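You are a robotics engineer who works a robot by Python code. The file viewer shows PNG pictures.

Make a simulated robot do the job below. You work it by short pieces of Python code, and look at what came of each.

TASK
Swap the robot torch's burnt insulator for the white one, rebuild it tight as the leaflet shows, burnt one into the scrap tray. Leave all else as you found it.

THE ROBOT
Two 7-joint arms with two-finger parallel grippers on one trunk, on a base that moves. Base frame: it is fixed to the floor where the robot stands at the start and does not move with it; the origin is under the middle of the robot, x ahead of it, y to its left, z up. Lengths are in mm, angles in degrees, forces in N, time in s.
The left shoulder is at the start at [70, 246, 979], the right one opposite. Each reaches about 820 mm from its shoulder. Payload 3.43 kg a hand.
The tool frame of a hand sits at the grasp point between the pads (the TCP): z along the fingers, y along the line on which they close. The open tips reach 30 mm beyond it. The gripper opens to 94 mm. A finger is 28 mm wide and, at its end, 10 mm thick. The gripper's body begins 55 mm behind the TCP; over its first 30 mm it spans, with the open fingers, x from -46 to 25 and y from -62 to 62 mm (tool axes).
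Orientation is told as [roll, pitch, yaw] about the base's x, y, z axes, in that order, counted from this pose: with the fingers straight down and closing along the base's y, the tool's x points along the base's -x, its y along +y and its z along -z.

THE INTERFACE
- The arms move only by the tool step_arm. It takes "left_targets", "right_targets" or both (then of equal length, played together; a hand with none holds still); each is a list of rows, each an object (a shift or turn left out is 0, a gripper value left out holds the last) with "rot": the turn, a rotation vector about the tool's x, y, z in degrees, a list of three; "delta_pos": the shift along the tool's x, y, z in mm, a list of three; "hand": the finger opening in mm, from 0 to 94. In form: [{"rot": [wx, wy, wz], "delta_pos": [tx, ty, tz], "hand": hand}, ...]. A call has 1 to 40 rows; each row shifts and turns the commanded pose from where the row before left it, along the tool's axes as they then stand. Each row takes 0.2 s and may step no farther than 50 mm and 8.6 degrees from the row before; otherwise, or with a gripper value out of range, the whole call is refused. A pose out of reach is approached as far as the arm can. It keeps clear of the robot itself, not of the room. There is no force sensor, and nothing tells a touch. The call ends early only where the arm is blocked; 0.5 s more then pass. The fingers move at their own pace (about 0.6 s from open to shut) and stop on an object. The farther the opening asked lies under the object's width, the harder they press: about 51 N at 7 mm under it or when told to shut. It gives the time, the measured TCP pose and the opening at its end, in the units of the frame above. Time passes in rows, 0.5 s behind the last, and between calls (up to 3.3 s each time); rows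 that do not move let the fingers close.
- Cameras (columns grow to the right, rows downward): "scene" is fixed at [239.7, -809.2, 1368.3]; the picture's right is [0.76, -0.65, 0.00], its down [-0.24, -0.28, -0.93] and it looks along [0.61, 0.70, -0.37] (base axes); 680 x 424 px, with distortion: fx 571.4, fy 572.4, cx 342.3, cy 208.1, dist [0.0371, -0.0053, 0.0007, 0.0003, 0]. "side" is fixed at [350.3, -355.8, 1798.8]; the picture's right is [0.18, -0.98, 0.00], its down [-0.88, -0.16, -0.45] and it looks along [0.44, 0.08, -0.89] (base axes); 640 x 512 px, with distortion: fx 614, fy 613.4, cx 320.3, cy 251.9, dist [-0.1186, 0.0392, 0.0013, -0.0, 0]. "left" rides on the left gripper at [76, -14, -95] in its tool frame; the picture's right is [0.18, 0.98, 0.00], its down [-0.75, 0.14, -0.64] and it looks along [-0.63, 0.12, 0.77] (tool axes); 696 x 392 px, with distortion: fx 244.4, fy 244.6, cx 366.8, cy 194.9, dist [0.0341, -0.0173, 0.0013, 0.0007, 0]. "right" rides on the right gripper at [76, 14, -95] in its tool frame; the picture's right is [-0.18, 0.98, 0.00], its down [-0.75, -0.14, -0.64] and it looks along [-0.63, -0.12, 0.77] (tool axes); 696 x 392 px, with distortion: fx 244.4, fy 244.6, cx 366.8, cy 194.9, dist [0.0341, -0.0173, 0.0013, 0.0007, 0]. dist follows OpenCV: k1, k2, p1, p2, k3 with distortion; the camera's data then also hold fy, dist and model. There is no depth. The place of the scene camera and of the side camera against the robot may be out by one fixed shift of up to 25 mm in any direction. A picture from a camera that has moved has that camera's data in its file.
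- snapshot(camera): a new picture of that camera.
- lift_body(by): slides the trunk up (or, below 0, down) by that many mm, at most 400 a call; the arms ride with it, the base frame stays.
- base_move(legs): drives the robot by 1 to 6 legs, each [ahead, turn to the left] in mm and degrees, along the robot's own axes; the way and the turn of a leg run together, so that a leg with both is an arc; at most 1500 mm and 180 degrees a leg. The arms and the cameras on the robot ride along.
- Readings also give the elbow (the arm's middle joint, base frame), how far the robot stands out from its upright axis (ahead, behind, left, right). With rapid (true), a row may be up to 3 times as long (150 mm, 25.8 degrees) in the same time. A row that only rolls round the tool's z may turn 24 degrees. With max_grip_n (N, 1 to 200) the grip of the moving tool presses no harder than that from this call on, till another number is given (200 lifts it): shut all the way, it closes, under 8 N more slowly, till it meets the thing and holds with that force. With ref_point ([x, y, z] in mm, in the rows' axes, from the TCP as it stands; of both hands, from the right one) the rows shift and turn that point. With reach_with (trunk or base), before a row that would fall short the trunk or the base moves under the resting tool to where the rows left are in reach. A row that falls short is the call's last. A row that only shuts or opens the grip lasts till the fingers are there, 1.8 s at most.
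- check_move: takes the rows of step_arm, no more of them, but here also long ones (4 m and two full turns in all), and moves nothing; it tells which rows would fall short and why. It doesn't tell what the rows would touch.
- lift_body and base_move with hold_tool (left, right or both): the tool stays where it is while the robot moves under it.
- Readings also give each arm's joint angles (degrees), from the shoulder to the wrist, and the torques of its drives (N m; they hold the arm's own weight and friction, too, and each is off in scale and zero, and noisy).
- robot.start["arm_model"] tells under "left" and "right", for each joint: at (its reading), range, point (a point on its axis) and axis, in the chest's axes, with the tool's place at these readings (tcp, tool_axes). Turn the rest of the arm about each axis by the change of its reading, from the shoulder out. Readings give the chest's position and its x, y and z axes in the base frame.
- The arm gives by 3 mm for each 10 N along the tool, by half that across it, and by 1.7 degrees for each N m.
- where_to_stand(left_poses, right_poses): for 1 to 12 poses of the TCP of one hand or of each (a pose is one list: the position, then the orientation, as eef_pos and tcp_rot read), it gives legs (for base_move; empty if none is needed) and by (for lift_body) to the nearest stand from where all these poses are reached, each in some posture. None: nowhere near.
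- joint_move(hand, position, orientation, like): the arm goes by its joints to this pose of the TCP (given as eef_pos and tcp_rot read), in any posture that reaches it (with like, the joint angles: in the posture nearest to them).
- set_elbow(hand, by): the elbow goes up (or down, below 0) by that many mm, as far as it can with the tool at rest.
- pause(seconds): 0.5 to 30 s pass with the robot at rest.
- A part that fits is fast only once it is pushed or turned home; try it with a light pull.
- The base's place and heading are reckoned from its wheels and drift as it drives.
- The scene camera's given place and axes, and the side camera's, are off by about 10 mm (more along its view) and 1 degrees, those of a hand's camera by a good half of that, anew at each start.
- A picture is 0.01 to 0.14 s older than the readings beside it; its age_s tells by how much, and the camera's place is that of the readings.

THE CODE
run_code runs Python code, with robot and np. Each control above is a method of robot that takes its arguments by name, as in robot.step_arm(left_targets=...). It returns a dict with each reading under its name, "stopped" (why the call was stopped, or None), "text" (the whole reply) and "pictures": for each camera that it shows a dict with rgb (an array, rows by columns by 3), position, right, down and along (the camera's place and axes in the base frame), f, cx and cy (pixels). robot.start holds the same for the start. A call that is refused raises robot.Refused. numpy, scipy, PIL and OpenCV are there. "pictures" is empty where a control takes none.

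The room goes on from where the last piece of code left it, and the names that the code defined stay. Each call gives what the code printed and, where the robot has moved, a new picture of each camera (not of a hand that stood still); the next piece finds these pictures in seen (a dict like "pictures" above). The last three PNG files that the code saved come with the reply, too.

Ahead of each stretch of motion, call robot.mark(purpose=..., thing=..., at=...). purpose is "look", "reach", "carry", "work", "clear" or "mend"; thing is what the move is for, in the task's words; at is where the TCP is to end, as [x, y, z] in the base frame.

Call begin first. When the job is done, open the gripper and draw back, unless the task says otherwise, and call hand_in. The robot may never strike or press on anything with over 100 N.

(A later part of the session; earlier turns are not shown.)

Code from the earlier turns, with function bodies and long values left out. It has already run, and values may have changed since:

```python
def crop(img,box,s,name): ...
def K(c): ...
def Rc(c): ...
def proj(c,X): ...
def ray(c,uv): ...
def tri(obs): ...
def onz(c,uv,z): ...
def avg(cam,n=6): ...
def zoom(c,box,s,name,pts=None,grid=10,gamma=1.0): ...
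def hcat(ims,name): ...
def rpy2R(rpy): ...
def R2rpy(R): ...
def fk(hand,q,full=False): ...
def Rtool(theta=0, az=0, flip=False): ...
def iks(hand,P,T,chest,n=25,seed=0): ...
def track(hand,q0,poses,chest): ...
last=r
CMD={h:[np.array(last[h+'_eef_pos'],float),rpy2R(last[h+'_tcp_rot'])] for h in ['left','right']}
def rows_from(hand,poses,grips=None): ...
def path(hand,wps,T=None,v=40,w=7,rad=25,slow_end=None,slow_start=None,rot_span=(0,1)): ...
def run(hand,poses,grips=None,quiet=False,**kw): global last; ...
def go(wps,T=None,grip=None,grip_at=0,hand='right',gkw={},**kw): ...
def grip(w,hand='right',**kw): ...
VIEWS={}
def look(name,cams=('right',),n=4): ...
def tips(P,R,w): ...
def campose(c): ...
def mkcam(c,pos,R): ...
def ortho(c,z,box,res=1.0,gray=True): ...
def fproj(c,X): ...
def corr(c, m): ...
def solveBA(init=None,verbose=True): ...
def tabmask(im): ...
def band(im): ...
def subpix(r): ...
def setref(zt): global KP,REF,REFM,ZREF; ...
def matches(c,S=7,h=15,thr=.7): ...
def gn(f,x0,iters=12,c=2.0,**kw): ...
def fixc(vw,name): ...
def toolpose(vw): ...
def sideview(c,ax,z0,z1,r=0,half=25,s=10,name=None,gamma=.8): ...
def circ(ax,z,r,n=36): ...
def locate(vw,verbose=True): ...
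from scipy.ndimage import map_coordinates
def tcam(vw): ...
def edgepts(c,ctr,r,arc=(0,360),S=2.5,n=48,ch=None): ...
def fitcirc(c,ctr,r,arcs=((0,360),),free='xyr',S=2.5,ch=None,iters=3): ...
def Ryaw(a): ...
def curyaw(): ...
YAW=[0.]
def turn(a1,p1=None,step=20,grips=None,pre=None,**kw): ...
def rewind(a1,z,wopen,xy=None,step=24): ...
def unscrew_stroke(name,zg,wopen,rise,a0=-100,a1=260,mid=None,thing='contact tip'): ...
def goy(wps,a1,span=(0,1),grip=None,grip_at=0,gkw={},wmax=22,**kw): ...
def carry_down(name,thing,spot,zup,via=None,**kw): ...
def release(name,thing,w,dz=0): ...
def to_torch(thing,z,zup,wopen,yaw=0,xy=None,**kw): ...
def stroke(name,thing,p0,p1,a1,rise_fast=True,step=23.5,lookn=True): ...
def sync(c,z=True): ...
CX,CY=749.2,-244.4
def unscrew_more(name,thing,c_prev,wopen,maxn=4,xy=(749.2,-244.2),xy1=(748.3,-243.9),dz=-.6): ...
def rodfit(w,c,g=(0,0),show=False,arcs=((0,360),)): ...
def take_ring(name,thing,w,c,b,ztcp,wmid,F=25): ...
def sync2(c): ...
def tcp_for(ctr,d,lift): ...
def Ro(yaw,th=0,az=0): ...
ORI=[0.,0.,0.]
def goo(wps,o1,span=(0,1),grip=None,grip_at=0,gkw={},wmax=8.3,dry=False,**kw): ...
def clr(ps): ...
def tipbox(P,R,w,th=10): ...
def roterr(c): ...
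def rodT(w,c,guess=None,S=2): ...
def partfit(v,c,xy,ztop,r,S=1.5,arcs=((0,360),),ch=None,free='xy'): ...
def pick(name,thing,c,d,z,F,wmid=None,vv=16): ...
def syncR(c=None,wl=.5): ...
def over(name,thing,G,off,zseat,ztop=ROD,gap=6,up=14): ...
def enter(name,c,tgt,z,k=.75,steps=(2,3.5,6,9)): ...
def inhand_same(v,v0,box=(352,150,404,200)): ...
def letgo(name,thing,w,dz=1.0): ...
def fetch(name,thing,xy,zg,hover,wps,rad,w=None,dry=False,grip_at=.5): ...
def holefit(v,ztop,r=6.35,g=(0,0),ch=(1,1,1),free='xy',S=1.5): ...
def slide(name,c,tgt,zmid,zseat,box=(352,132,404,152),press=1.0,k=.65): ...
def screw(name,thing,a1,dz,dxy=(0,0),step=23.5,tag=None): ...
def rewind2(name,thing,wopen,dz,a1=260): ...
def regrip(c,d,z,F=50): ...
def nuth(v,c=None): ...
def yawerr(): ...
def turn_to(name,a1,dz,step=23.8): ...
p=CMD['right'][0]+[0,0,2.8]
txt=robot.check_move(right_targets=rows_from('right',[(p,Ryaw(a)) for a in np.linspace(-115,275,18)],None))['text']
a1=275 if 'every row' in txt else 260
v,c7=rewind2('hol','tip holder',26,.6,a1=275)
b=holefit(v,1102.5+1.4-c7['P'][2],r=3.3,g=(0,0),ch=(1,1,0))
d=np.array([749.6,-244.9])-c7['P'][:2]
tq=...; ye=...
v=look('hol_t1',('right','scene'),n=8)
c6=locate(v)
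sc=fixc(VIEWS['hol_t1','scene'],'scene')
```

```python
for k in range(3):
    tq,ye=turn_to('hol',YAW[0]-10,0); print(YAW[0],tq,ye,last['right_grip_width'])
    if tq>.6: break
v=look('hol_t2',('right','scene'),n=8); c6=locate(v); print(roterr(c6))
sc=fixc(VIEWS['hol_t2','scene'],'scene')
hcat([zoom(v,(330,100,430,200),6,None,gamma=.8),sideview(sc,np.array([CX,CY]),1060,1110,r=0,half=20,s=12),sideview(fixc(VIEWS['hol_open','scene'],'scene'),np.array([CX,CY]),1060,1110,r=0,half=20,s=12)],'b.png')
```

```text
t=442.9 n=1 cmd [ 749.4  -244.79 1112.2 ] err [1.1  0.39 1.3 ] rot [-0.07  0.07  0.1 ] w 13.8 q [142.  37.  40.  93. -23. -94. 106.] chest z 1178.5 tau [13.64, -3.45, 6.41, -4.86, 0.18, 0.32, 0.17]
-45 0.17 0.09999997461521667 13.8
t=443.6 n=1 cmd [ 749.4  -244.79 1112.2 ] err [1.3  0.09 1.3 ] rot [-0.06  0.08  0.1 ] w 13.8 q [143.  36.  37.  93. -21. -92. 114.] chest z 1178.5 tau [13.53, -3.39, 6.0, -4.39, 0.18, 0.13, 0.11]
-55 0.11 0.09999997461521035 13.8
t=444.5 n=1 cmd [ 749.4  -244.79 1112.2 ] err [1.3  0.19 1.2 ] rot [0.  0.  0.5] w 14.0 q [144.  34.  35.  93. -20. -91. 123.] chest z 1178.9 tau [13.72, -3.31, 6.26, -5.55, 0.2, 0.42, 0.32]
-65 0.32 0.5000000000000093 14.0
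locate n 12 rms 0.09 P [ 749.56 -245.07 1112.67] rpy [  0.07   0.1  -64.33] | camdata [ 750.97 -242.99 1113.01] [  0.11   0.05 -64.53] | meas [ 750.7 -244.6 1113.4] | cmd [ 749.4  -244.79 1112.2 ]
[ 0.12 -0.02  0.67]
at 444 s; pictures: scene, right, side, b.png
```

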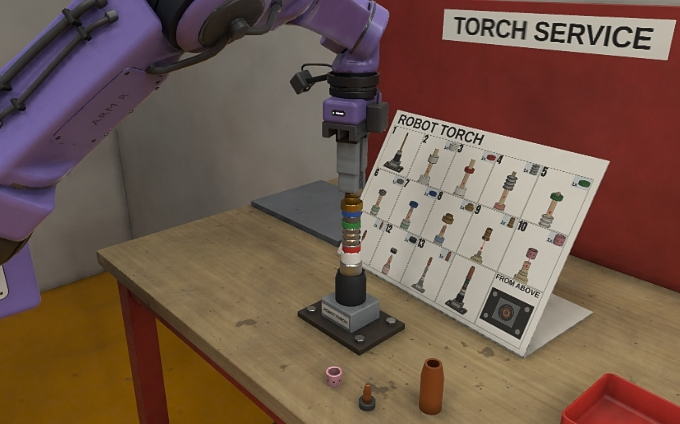

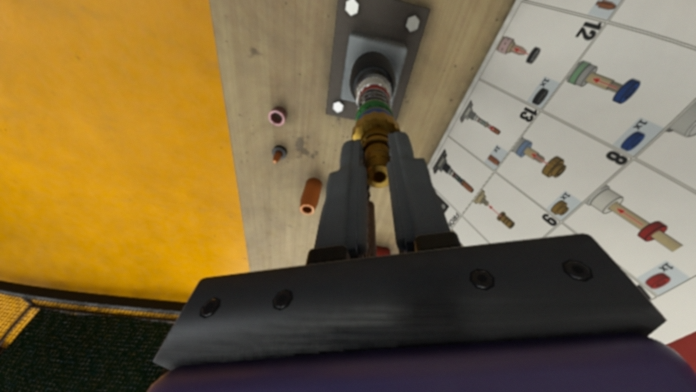

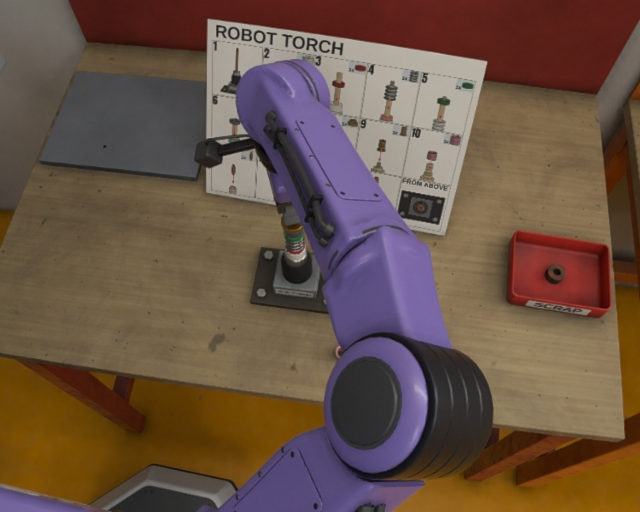

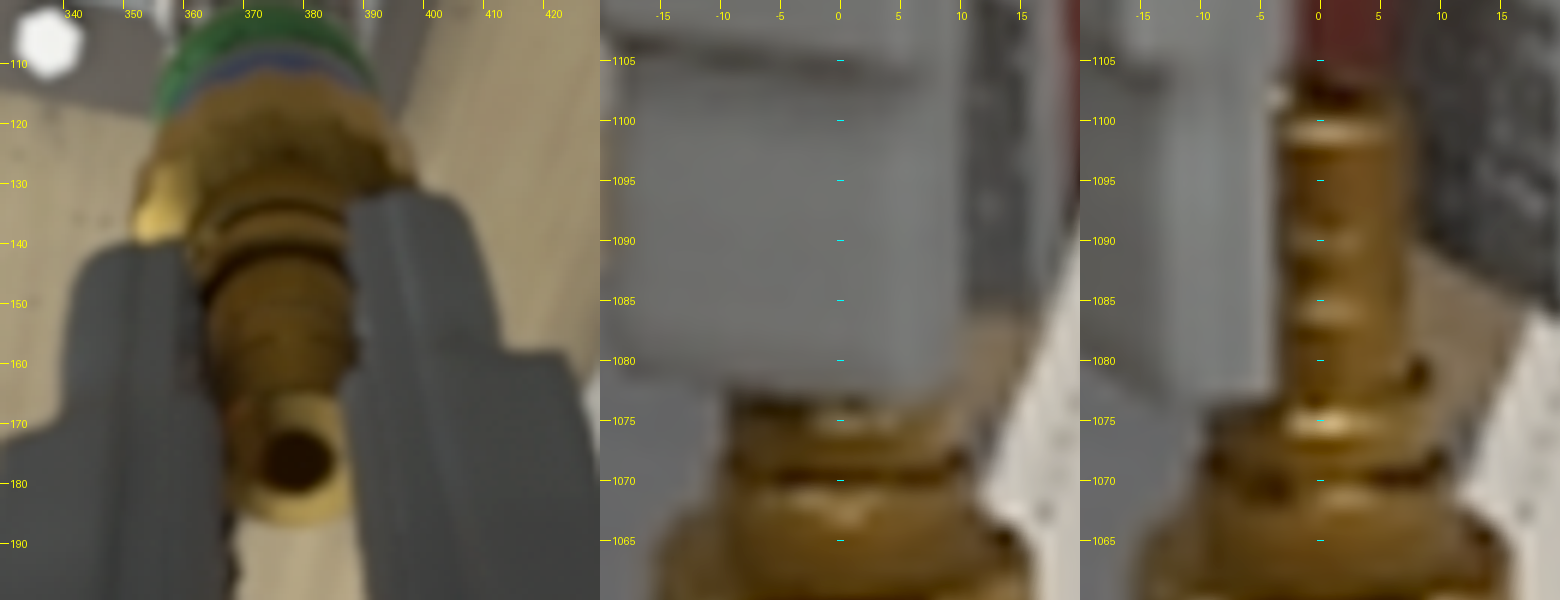

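```python
v,c6=letgo('hol','tip holder',32,dz=.4)
P0=CMD['right'][0]; vr=v
def fetch2(name,thing,xy,zg,hover,wps,rad,span,w=None,grip_at=.5,**k):
    CMD['right'][1]=CMD['right'][1]; ORI[:]=[YAW[0],0,0]
    robot.mark(purpose='reach',thing=thing,at=[float(xy[0]),float(xy[1]),float(zg)])
    kw=dict(rad=rad,v=45,slow_start=(10,10),slow_end=(8,10),span=span,wmax=8.2); kw.update(k)
    goo(wps+[(xy[0],xy[1],zg+hover)],(0,0,0),grip=w,grip_at=grip_at,**kw)
    v=look(name+'_pre2',('right','scene')); return v,locate(v)
v,c1=fetch2('dif','diffuser',(638,-337.3),893,21,[(P0[0],P0[1],1150),(638,-337.3,1120)],[20,70],(.1,.8))
zz=(c1['P'][2]+last['right_eef_pos'][2]-.4)/2
b=holefit(v,877.9-zz,r=8.2,ch=(1,1,1),free='xyr'); print(b[:2]); t=tcam(v)
look('dif_pre2',('scene',),n=12)
hcat([zoom(v,(330,90,430,200),7,None,pts=np.r_[b[2],fproj(t,circ(b[0][:2],b[0][2],11))],gamma=.7),sideview(fixc(VIEWS['dif_pre2','scene'],'scene'),np.array([CX,CY]),1050,1110,r=0,half=20,s=12),sideview(fixc(VIEWS['dif_down','scene'],'scene'),np.array([CX,CY]),1050,1110,r=0,half=20,s=12)],'a.png')
```

```text
t=445.3 n=2 cmd [ 749.4  -244.79 1112.6 ] err [3.1  0.69 0.5 ] rot [0.  0.  0.1] w 31.6 q [144.  34.  35.  93. -20. -90. 123.] chest z 1179.0 tau [13.72, -2.35, 5.85, -4.53, 0.01, -0.09, 0.03]
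locate n 13 rms 0.13 P [ 749.79 -244.09 1112.57] rpy [  0.09   0.1  -64.96] | camdata [ 750.56 -243.23 1113.76] [  0.03   0.03 -65.  ] | meas [ 752.5 -244.1 1113.1] | cmd [ 749.4  -244.79 1112.6 ]
sync [ 0.39  0.7  -0.03]
syncR [ 0.06 -0.02  0.07]
t=448.5 n=14 cmd [ 638.  -337.3  914. ] err [ 2.1 -1.9  1.4] rot [-0.3  0.1 -0.1] w 31.6 q [132.  73.  31. 120. -65. -82.  64.] chest z 1175.7 tau [8.65, -5.28, 7.15, -0.24, -0.05, -0.07, -0.03]
locate n 9 rms 0.23 P [ 639.47 -339.22  914.53] rpy [-0.16  0.27 -0.16] | camdata [ 639.17 -339.79  916.16] [-0.12  0.13 -0.07] | meas [ 640.1 -339.2  915.4] | cmd [ 638.  -337.3  914. ]
(array([ -0.8 ,   2.67, -36.87,   7.79]), 0.08389553130350791)
at 449 s; pictures: scene, right, side, a.png
```

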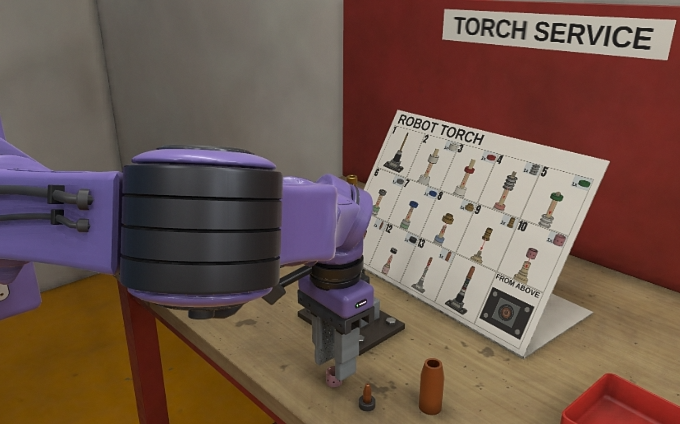

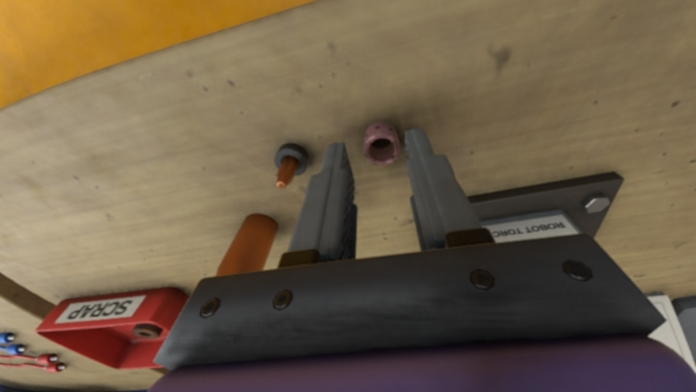

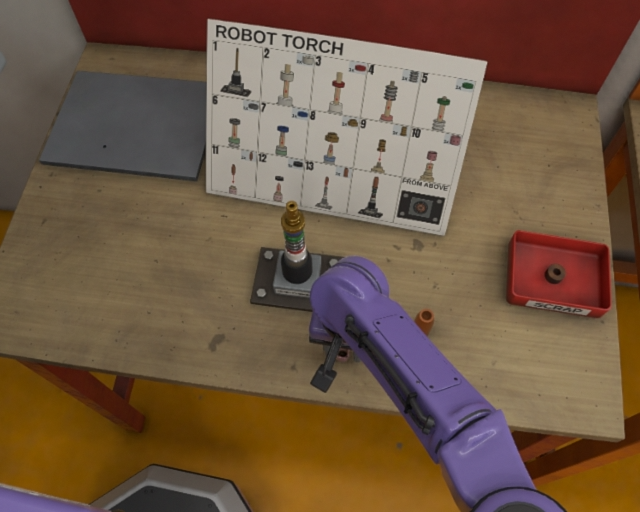

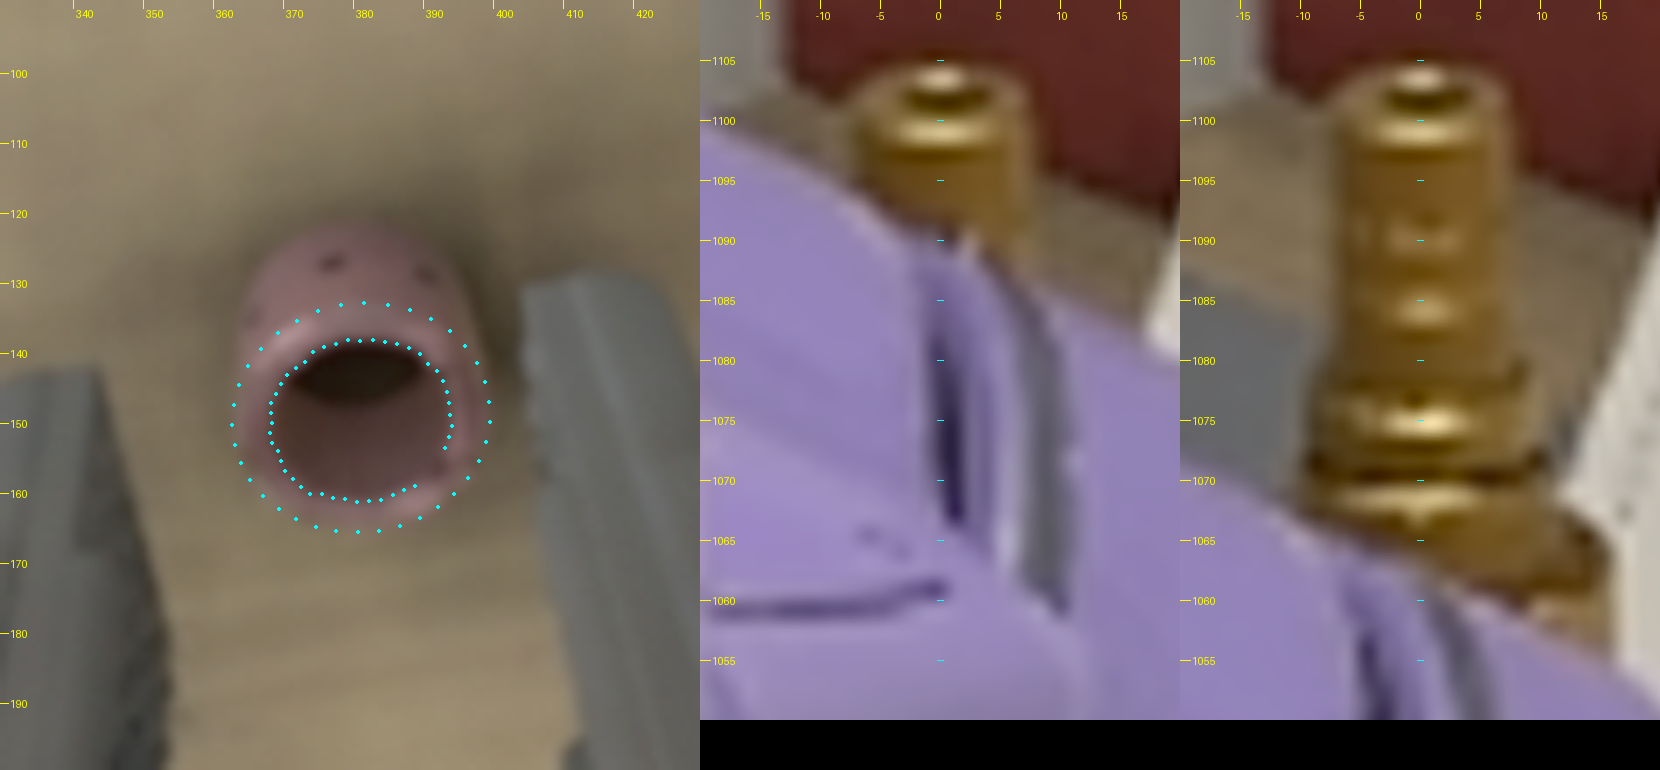

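```python
def vshift(a,b,z0,z1,half=7,cam='scene'):
    """height of the torch's outline in picture a over that in b, mm"""
    A=np.array(sideview_raw(a,z0,z1,half,0,cam)); best=[]
    for dz in np.arange(-1.5,1.51,.02):
        Bm=sideview_raw(b,z0,z1,half,dz,cam); x=A-A.mean((0,1)); y=Bm-Bm.mean((0,1)); best.append(((x*y).sum()/np.sqrt((x*x).sum()*(y*y).sum()),dz))
    return np.round(max(best),3)
def sideview_raw(vw,z0,z1,half,dz,cam):
    c=fixc(vw,cam); ax=np.array([CX,CY]); d=c['position'][:2]-ax; d/=np.linalg.norm(d); t=np.array([-d[1],d[0]])
    U,Z=np.meshgrid(np.arange(-half,half,.25),np.arange(z1,z0,-.25)); X=np.c_[ax[0]+t[0]*U.ravel(),ax[1]+t[1]*U.ravel(),Z.ravel()-dz]
    uv=fproj(c,X); im=c['rgb'].astype(float)
    x0,y0=int(uv[:,0].min())-8,int(uv[:,1].min())-8; sub=im[y0:y0+int(np.ptp(uv[:,1]))+18,x0:x0+int(np.ptp(uv[:,0]))+18]
    return np.stack([map_coordinates(sub[...,k],[uv[:,1]-y0,uv[:,0]-x0],order=3).reshape(U.shape) for k in range(3)],-1)
print('holder',vshift(VIEWS['dif_pre2','scene'],VIEWS['dif_down','scene'],1096,1107))
print('nut',vshift(VIEWS['hol_pre2','scene'],VIEWS['hol_down','scene'],1063,1072,half=9))
c1['P'][2]=zz
v,c2=pick('dif','diffuser',c1,(-.6,2.2),892.8,20)
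b=holefit(v,877.9-893,r=7.8,ch=(1,1,1)); print(b[:2]); t=tcam(v)
v0=VIEWS['dif_grip','right']; c0=locate(v0)
hcat([zoom(v,(330,110,430,220),7,None,pts=np.r_[b[2],fproj(t,circ(b[0][:2],b[0][2],11))],gamma=.7),zoom(v0,(330,110,430,220),7,None,gamma=.7)],'a.png')
```

```text
holder [1.   0.02]
nut [ 0.96 -0.12]
sync [ 1.47 -1.92  0.77]
t=450.6 n=5 cmd [ 638.87 -337.02  892.8 ] err [-0.07  1.22 -0.2 ] rot [-0.2  0.  -0.2] w 20.4 q [129.  71.  30. 120. -69. -77.  64.] chest z 1175.7 tau [9.74, -5.08, 7.25, -0.08, 0.07, -0.19, -0.02]
locate n 9 rms 0.64 P [ 637.46 -335.9   892.03] rpy [ 0.04  0.07 -0.11] | camdata [ 637.71 -335.67  891.75] [ 0.01  0.03 -0.15] | meas [ 638.8 -335.8  892.6] | cmd [ 638.87 -337.02  892.8 ]
(array([  1.79,   0.3 , -15.1 ,   7.8 ]), 0.1080309132687054)
locate n 35 rms 0.15 P [ 748.13 -243.88 1112.92] rpy [-0.03 -0.29 -0.1 ] | camdata [ 747.75 -244.07 1113.34] [ 0.07 -0.34 -0.06] | meas [ 748.5 -244.9 1113.4] | cmd [ 747.6 -242.9 1113. ]
at 451 s; pictures: scene, right, side, a.png
```

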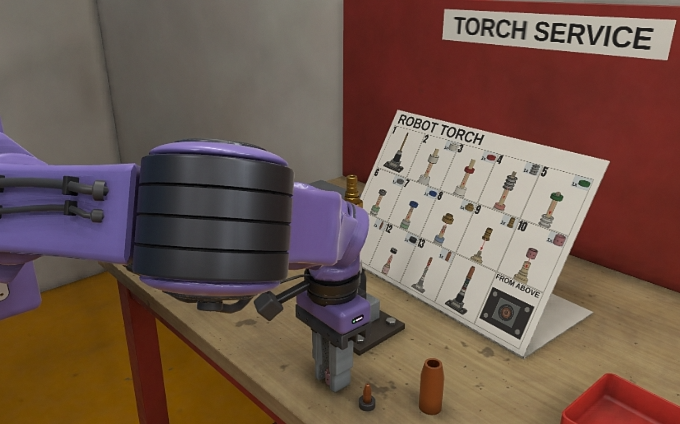

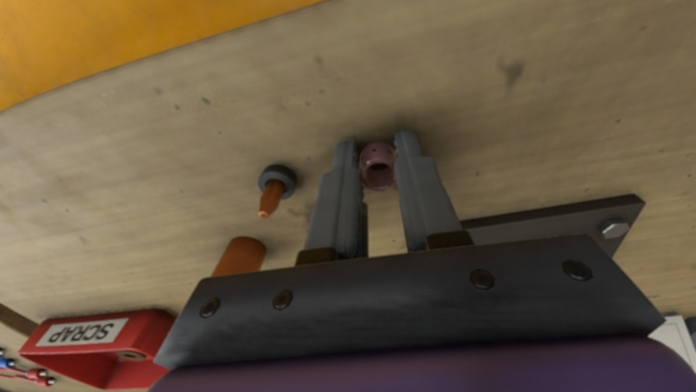

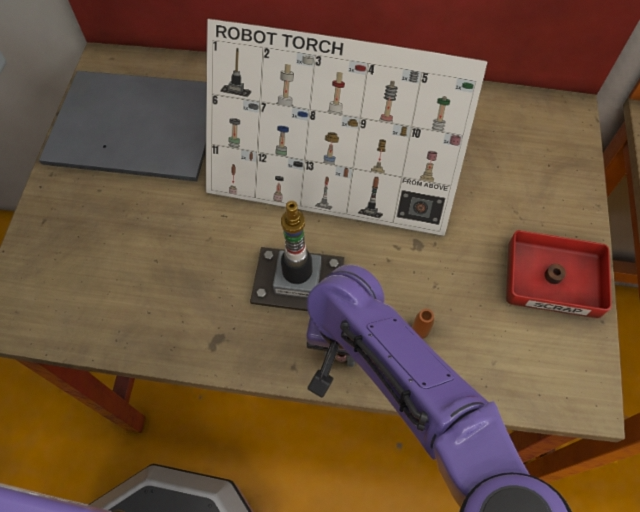

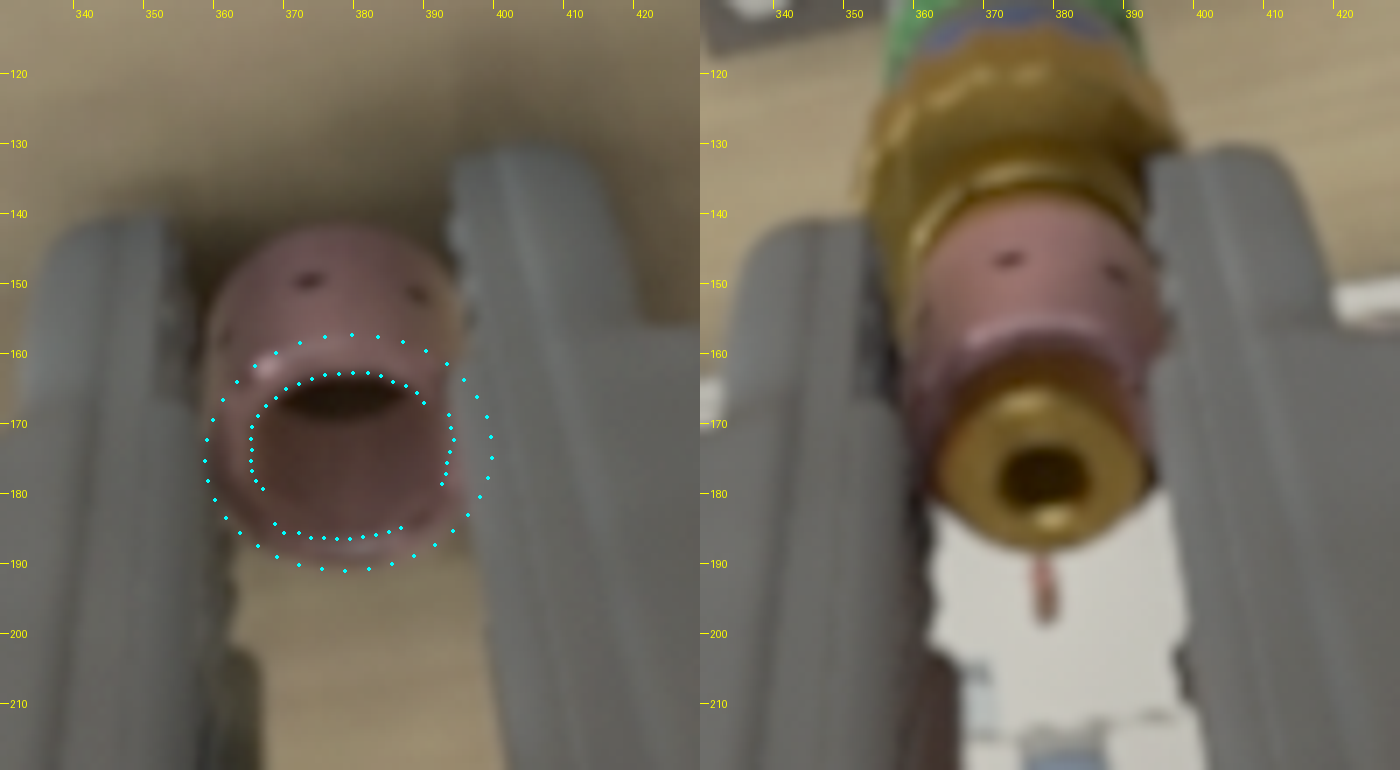

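```python
c2['P'][2]=892.2; sync(c2); syncR(c2)
v,c3=over('dif','diffuser',33.3,(2.2,.1),1112.0,ztop=1101.6,gap=6)
look('dif_over2',('scene',),n=8); t=tcam(v)
b=holefit(v,-15.5,r=7.8,g=(2,.3),ch=(1,1,1)); print(b[:2],roterr(c3))
sc=fixc(VIEWS['dif_over2','scene'],'scene')
pts=np.r_[fproj(c3,circ((CX,CY),1078.7,9.5)),fproj(c3,circ((CX,CY),1063.5,16)),b[2]]
hcat([zoom(v,(330,90,430,200),7,None,pts=pts,gamma=.8),sideview(sc,np.array([CX,CY]),1070,1135,r=0,half=20,s=12),sideview(fixc(VIEWS['dif_open','scene'],'scene'),np.array([CX,CY]),1070,1135,r=0,half=20,s=12)],'a.png')
```

```text
sync [-1.41  1.12 -0.6 ]
syncR [-0.08  0.03 -0.16]
clr [ 72.  72.  72.  72.  72.  80. 103.  88.  56.  41.  46.  45.  41.]
t=453.9 n=13 cmd [ 747.  -244.5 1140.9] err [ 1.1  1.2 -1. ] rot [-0.3  0.  -0.2] w 20.4 q [ 138.   41.   50.   92.  -24. -104.   70.] chest z 1178.9 tau [13.09, -2.43, 7.0, -3.66, -0.03, -0.08, -0.01]
locate n 39 rms 0.17 P [ 746.98 -242.88 1141.07] rpy [-0.07  0.12 -0.16] | camdata [ 746.44 -243.56 1140.49] [-0.03  0.08 -0.09] | meas [ 748.1 -243.3 1139.9] | cmd [ 747.  -244.5 1140.9]
(array([ -0.18,   0.81, -15.5 ,   7.8 ]), 0.22029536731350063) [-0.07  0.12 -0.16]
at 454 s; pictures: scene, right, side, a.png
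```

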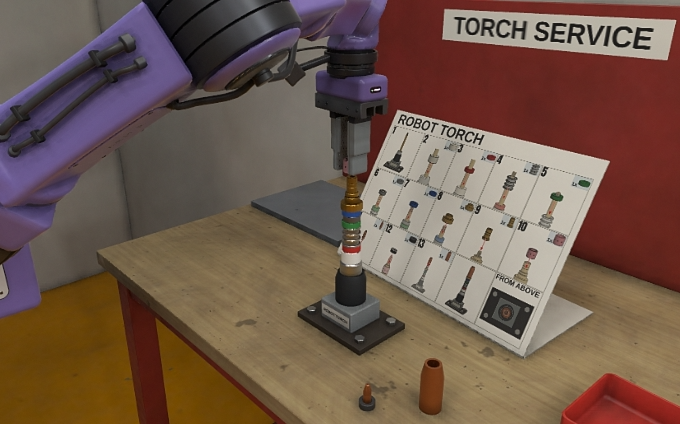

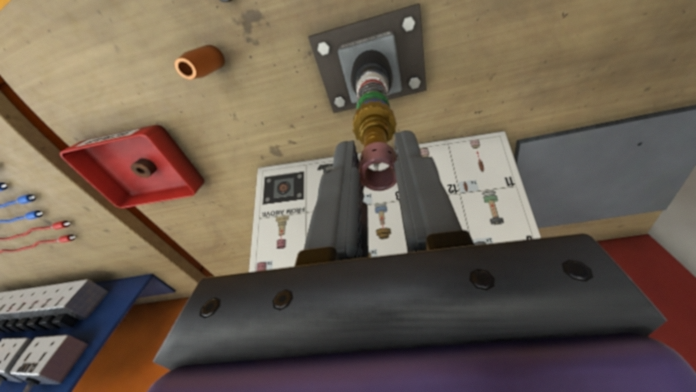

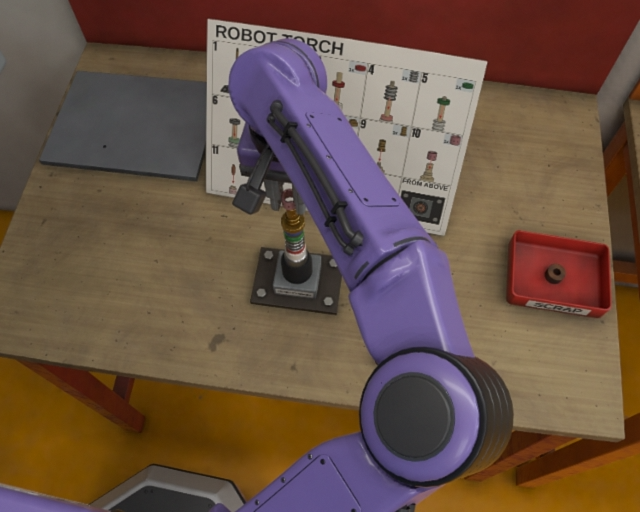

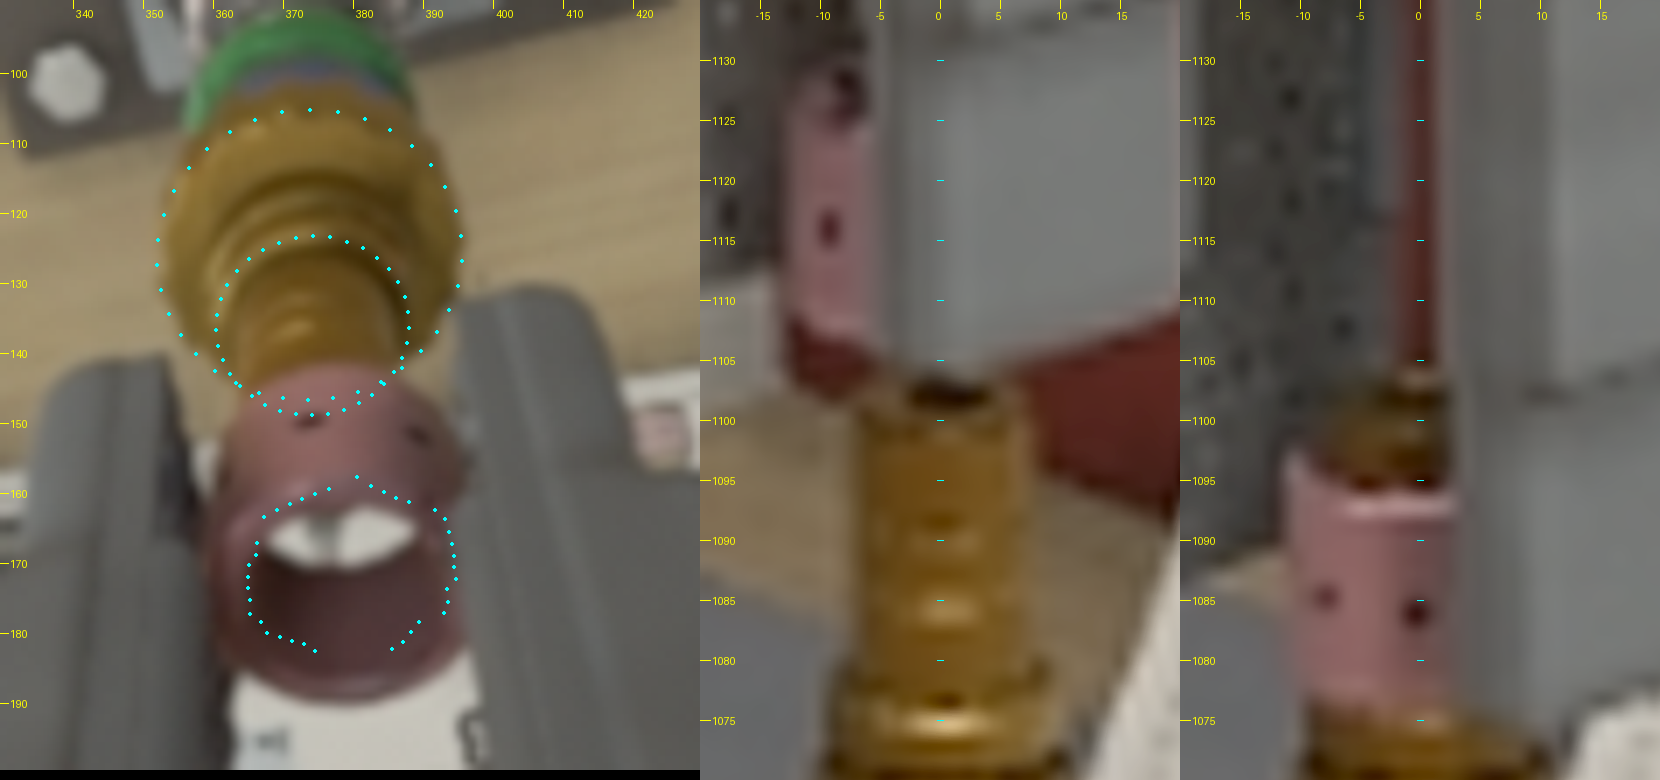

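```python
tg=(747.7,-244.6)
v,c4=enter('dif',c3,tg,1135.5,k=.75,steps=(1.5,3.5))
look('dif_in2',('scene',),n=8); t=tcam(v)
sc=fixc(VIEWS['dif_in2','scene'],'scene')
pts=np.r_[fproj(c4,circ((CX,CY),1078.7,9.5)),fproj(c4,circ((CX,CY),1063.5,16))]
hcat([zoom(v,(330,90,430,200),7,None,pts=pts,gamma=.8),sideview(sc,np.array([CX,CY]),1070,1135,r=0,half=20,s=12),sideview(fixc(VIEWS['dif_open','scene'],'scene'),np.array([CX,CY]),1070,1135,r=0,half=20,s=12)],'a.png')
```

```text
sync [-0.02  1.62  0.17]
t=454.9 n=3 cmd [ 747.52 -244.17 1135.5 ] err [ 1.48 -1.23 -0.9 ] rot [-0.3  0.  -0.2] w 20.4 q [ 137.   42.   50.   92.  -24. -104.   69.] chest z 1178.9 tau [12.96, -2.46, 7.0, -3.52, -0.07, -0.07, -0.05]
locate n 39 rms 0.17 P [ 747.81 -244.26 1135.6 ] rpy [-0.06  0.13 -0.2 ] | camdata [ 747.81 -245.28 1134.47] [-0.01  0.1  -0.12] | meas [ 749.  -245.4 1134.6] | cmd [ 747.52 -244.17 1135.5 ]
off [0.11 0.34]
at 455 s; pictures: scene, right, side, a.png
```

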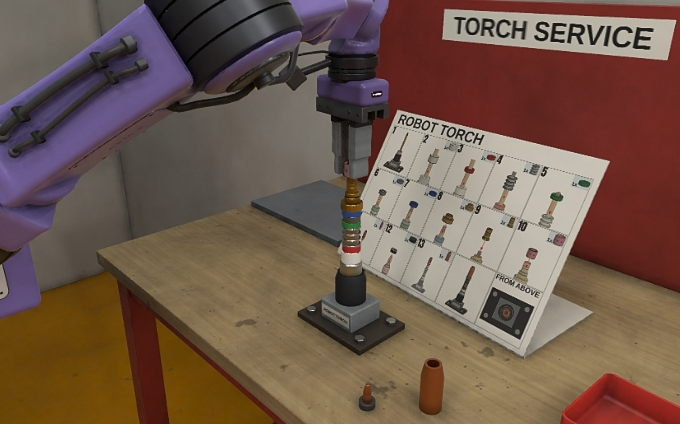

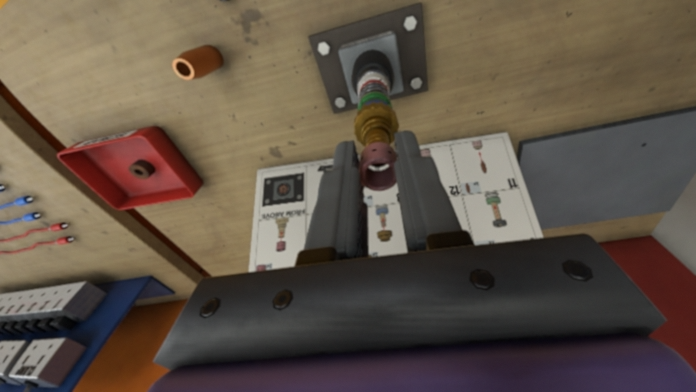

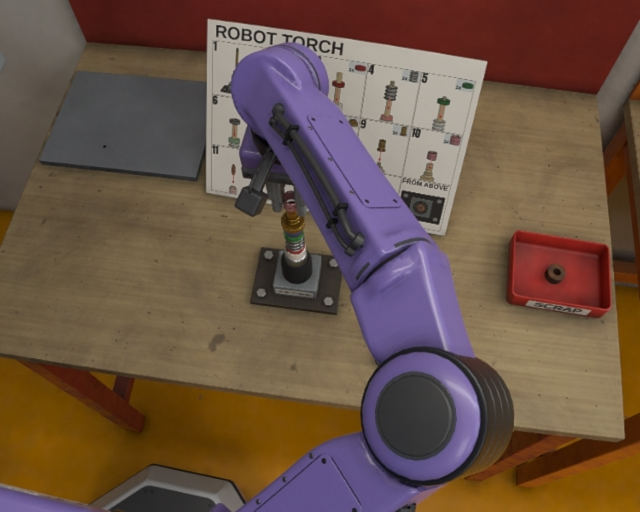

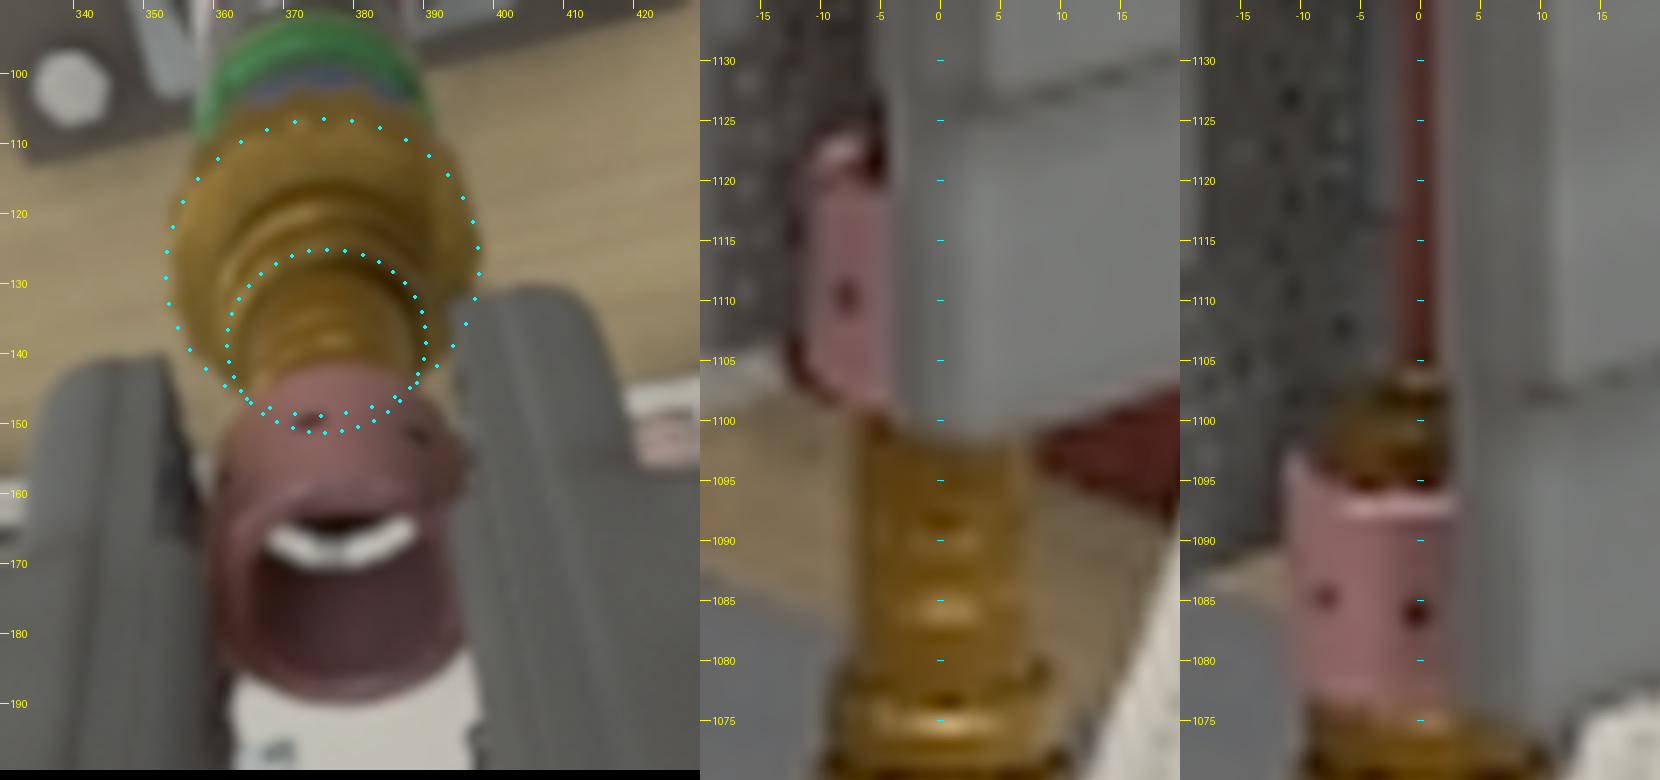

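```python
v,c5=slide('dif',c4,(747.8,-244.45),1127,1110.6,box=(364,144,394,158))
sc=fixc(VIEWS['dif_seat2','scene'],'scene')
hcat([zoom(v,(330,100,430,200),7,None,gamma=.8),sideview(sc,np.array([CX,CY]),1060,1120,r=0,half=20,s=12),sideview(fixc(VIEWS['dif_open','scene'],'scene'),np.array([CX,CY]),1060,1120,r=0,half=20,s=12)],'a.png')
```

```text
sync [ 0.29 -0.09  0.1 ]
t=456.0 n=3 cmd [ 747.8  -244.38 1127.  ] err [ 1.3  -1.12  0.6 ] rot [-0.2  0.1 -0.2] w 20.4 q [ 137.   42.   50.   92.  -26. -102.   69.] chest z 1178.9 tau [13.07, -2.49, 7.01, -3.58, -0.06, -0.06, -0.04]
locate n 38 rms 0.28 P [ 748.16 -244.8  1126.76] rpy [-0.06  0.16 -0.19] | camdata [ 748.1  -245.18 1125.58] [-0.04  0.1  -0.16] | meas [ 749.1 -245.5 1127.6] | cmd [ 747.8  -244.38 1127.  ]
shift (np.int64(1), np.int64(1), 0.81) lag -0.2378339479519127 off [ 0.36 -0.35]
sync [ 0.36 -0.41 -0.24]
t=456.9 n=3 cmd [ 747.94 -244.59 1109.6 ] err [0.76 0.29 0.6 ] rot [-0.2  0.1 -0.2] w 20.4 q [ 136.   42.   49.   94.  -28. -100.   68.] chest z 1178.9 tau [13.12, -2.48, 6.99, -3.26, -0.07, -0.07, -0.04]
locate n 36 rms 0.15 P [ 748.04 -244.34 1110.91] rpy [-0.06  0.2  -0.19] | camdata [ 747.57 -245.   1111.09] [ 0.06  0.07 -0.07] | meas [ 748.7 -244.3 1110.2] | cmd [ 747.94 -244.59 1109.6 ]
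shift (np.int64(2), np.int64(0), 0.8) lag 1.3103979567993065 off [0.24 0.11]
at 457 s; pictures: scene, right, side, a.png
```

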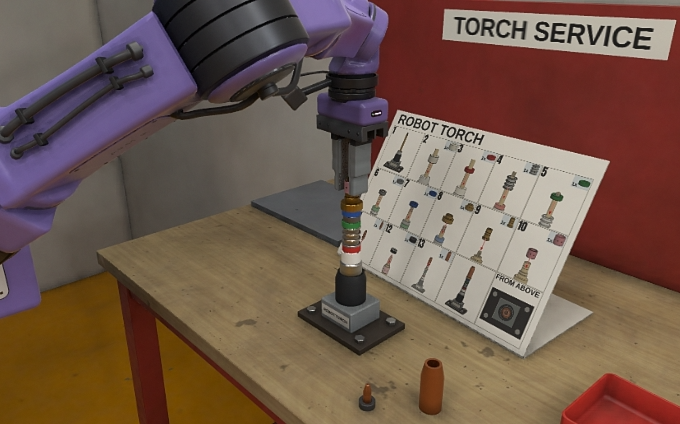

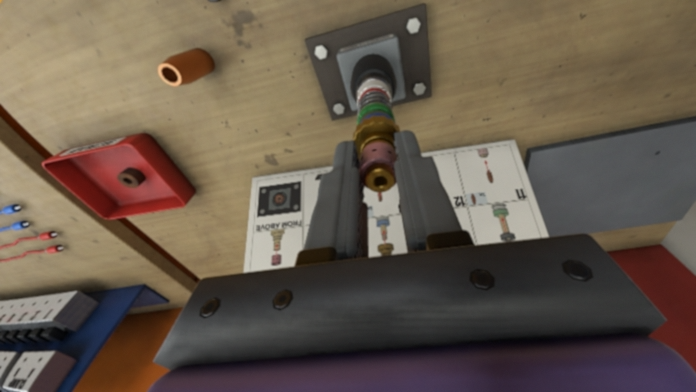

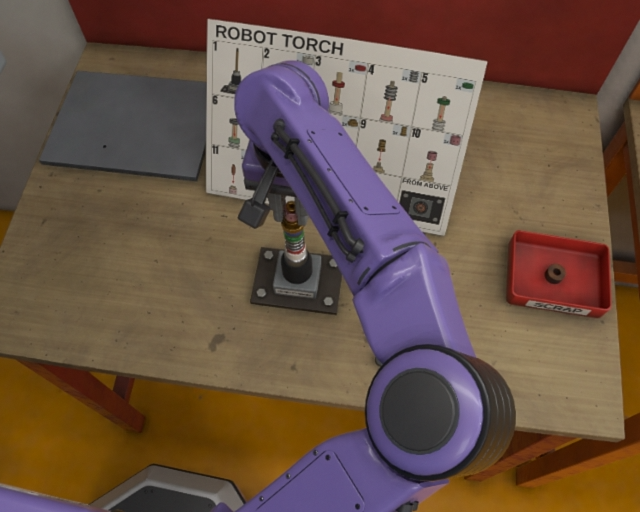

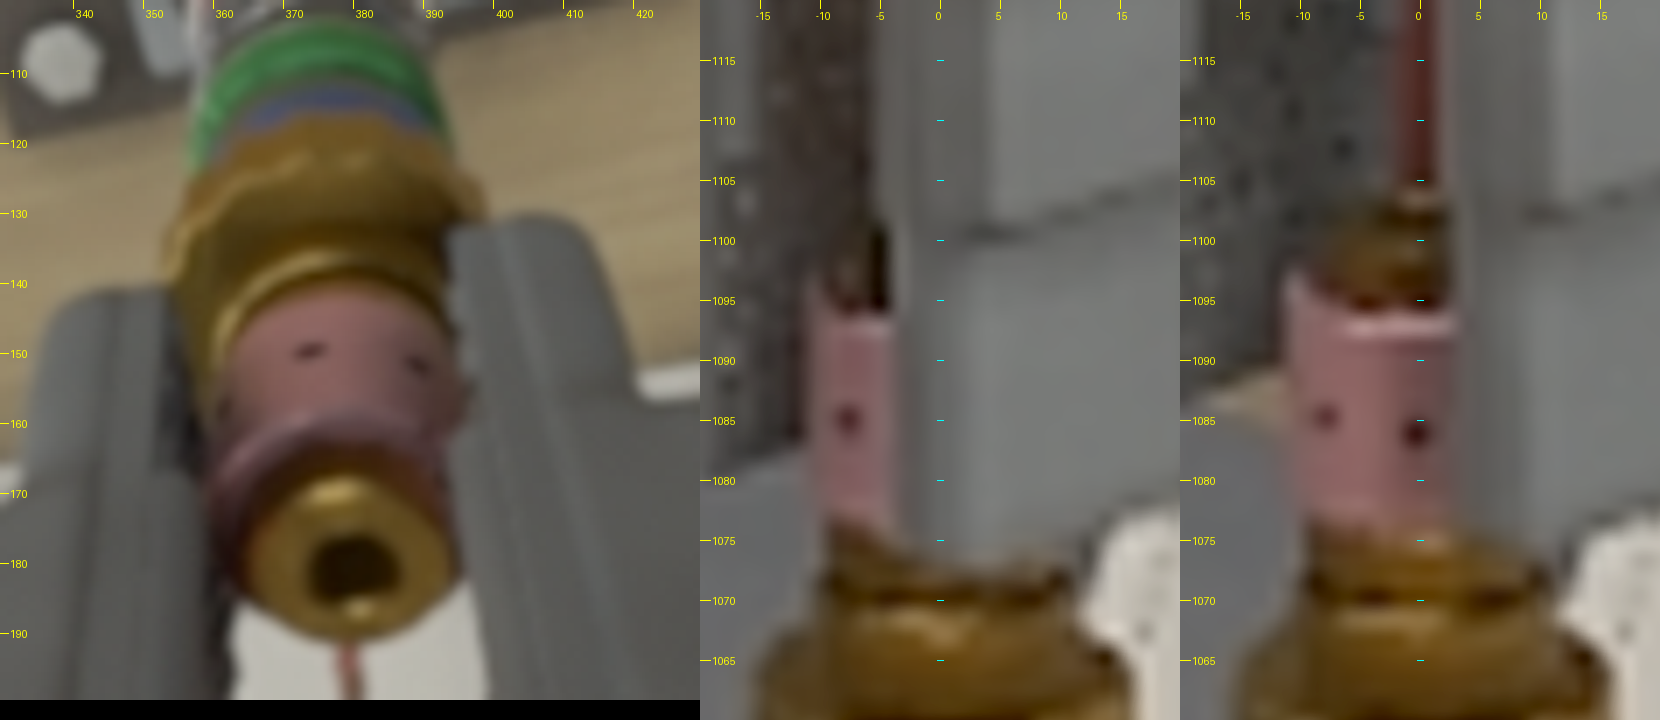

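```python
v,c6=letgo('dif','diffuser',32,dz=.7)
P0=CMD['right'][0]; vr=v
v,c1=fetch('tip','contact tip',(641.6,-397.9),900.1,26,[(P0[0],P0[1],1124),(700,-252,1128),(641.6,-397.9,1080)],[10,20,80],w=20)
zz=(c1['P'][2]+last['right_eef_pos'][2]-.4)/2
for n in ['tip_open','tip_grip','tip_t260','tip_g2','tip_g3','tip_g4','tip_t4b','tip_s0','tip_s1','tip_over','tip_in2','tip_rel']:
    w=VIEWS[n,'right']; c=locate(w,False); print(n,np.round(c['P'],2),np.round(R2rpy(c['R']),1),'cmd',w['cmd'][0],'meas',w['meas'][0],'w',w['w'])
hcat([zoom(w,(340,100,420,210),6,None,gamma=.7) for w in (v,VIEWS['tip_rel','right'],VIEWS['tip_open','right'],VIEWS['tip_grip','right'])],'a.png')
```

```text
t=457.7 n=2 cmd [ 747.94 -244.59 1110.3 ] err [ 0.86  0.19 -0.4 ] rot [-0.2  0.  -0.2] w 31.6 q [ 136.   42.   49.   94.  -28. -100.   68.] chest z 1178.9 tau [13.84, -3.39, 7.22, -3.84, 0.02, -0.15, 0.0]
locate n 36 rms 0.16 P [ 748.21 -244.55 1110.39] rpy [-0.05  0.19 -0.19] | camdata [ 747.59 -245.1  1110.81] [ 0.06  0.05 -0.07] | meas [ 748.8 -244.4 1109.9] | cmd [ 747.94 -244.59 1110.3 ]
sync [0.26 0.04 0.09]
syncR [-0.12  0.1  -0.19]
clr [ 33.  30.  36.  47.  76.  89. 100. 109. 110. 110. 110. 110.]
t=460.7 n=12 cmd [ 641.6 -397.9  926.1] err [ 0.7 -0.6 -0.1] rot [-0.1 -0.4  0.3] w 19.5 q [141.  83.  27. 116. -64. -91.  56.] chest z 1176.8 tau [7.6, -7.73, 7.74, 0.03, -0.06, -0.08, -0.04]
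locate n 12 rms 0.29 P [ 641.4  -398.76  925.64] rpy [ 0.06 -0.25  0.2 ] | camdata [ 640.08 -399.75  926.92] [ 0.02 -0.32  0.25] | meas [ 642.3 -398.5  926. ] | cmd [ 641.6 -397.9  926.1]
tip_open [ 748.35 -243.84 1137.87] [-0.1 -0.4 -0.2] cmd [ 748.3 -243.6 1137.5] meas [ 748.9 -245.2 1138.9] w 24.5
tip_grip [ 748.33 -244.24 1137.18] [-0.1 -0.4 -0.2] cmd [ 748.3 -243.6 1136.5] meas [ 749.  -245.4 1138.4] w 8.8
tip_t260 [ 750.17 -244.04 1138.02] [   0.2   -0.1 -100.2] cmd [ 748.3 -243.6 1141. ] meas [ 751.3 -244.3 1138.4] w 8.8
tip_g2 [ 749.86 -244.62 1138.05] [   0.4   -0.5 -100.1] cmd [ 749.3 -243.3 1136.8] meas [ 750.7 -243.9 1138.2] w 9.2
tip_g3 [ 750.21 -243.85 1137.8 ] [   0.3   -0.3 -100.3] cmd [ 749.3 -243.3 1138. ] meas [ 750.6 -244.4 1138.8] w 8.7
tip_g4 [ 749.82 -244.27 1138.6 ] [   0.4   -0.4 -100.4] cmd [ 749.1 -243.5 1139. ] meas [ 750.7 -244.4 1139.3] w 8.0
tip_t4b [ 749.58 -244.57 1139.79] [   0.3   -0.1 -100.3] cmd [ 747.8 -243.3 1143.5] meas [ 751.4 -244.  1140.8] w 8.0
tip_s0 [ 749.69 -244.44 1140.04] [   0.6   -0.  -100.2] cmd [ 749.1 -243.5 1140. ] meas [ 750.4 -244.4 1140.4] w 8.0
tip_s1 [ 749.25 -245.34 1144.8 ] [   0.5   -0.1 -100.4] cmd [ 747.8 -243.3 1145. ] meas [ 750.  -244.9 1144.7] w 8.0
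tip_over [ 642.16 -397.08  923.05] [-0.  -0.2  0. ] cmd [ 640. -395.  922.] meas [ 642.6 -397.4  923.7] w 8.0
tip_in2 [ 641.55 -398.07  900.07] [-0.1 -0.3 -0. ] cmd [ 639.  -395.8  898. ] meas [ 642.7 -398.2  900.8] w 8.0
tip_rel [ 641.5  -397.78  899.54] [-0.1 -0.2 -0. ] cmd [ 639.  -395.8  899.5] meas [ 643.2 -398.8  900.2] w 20.0
at 461 s; pictures: scene, right, side, a.png
```

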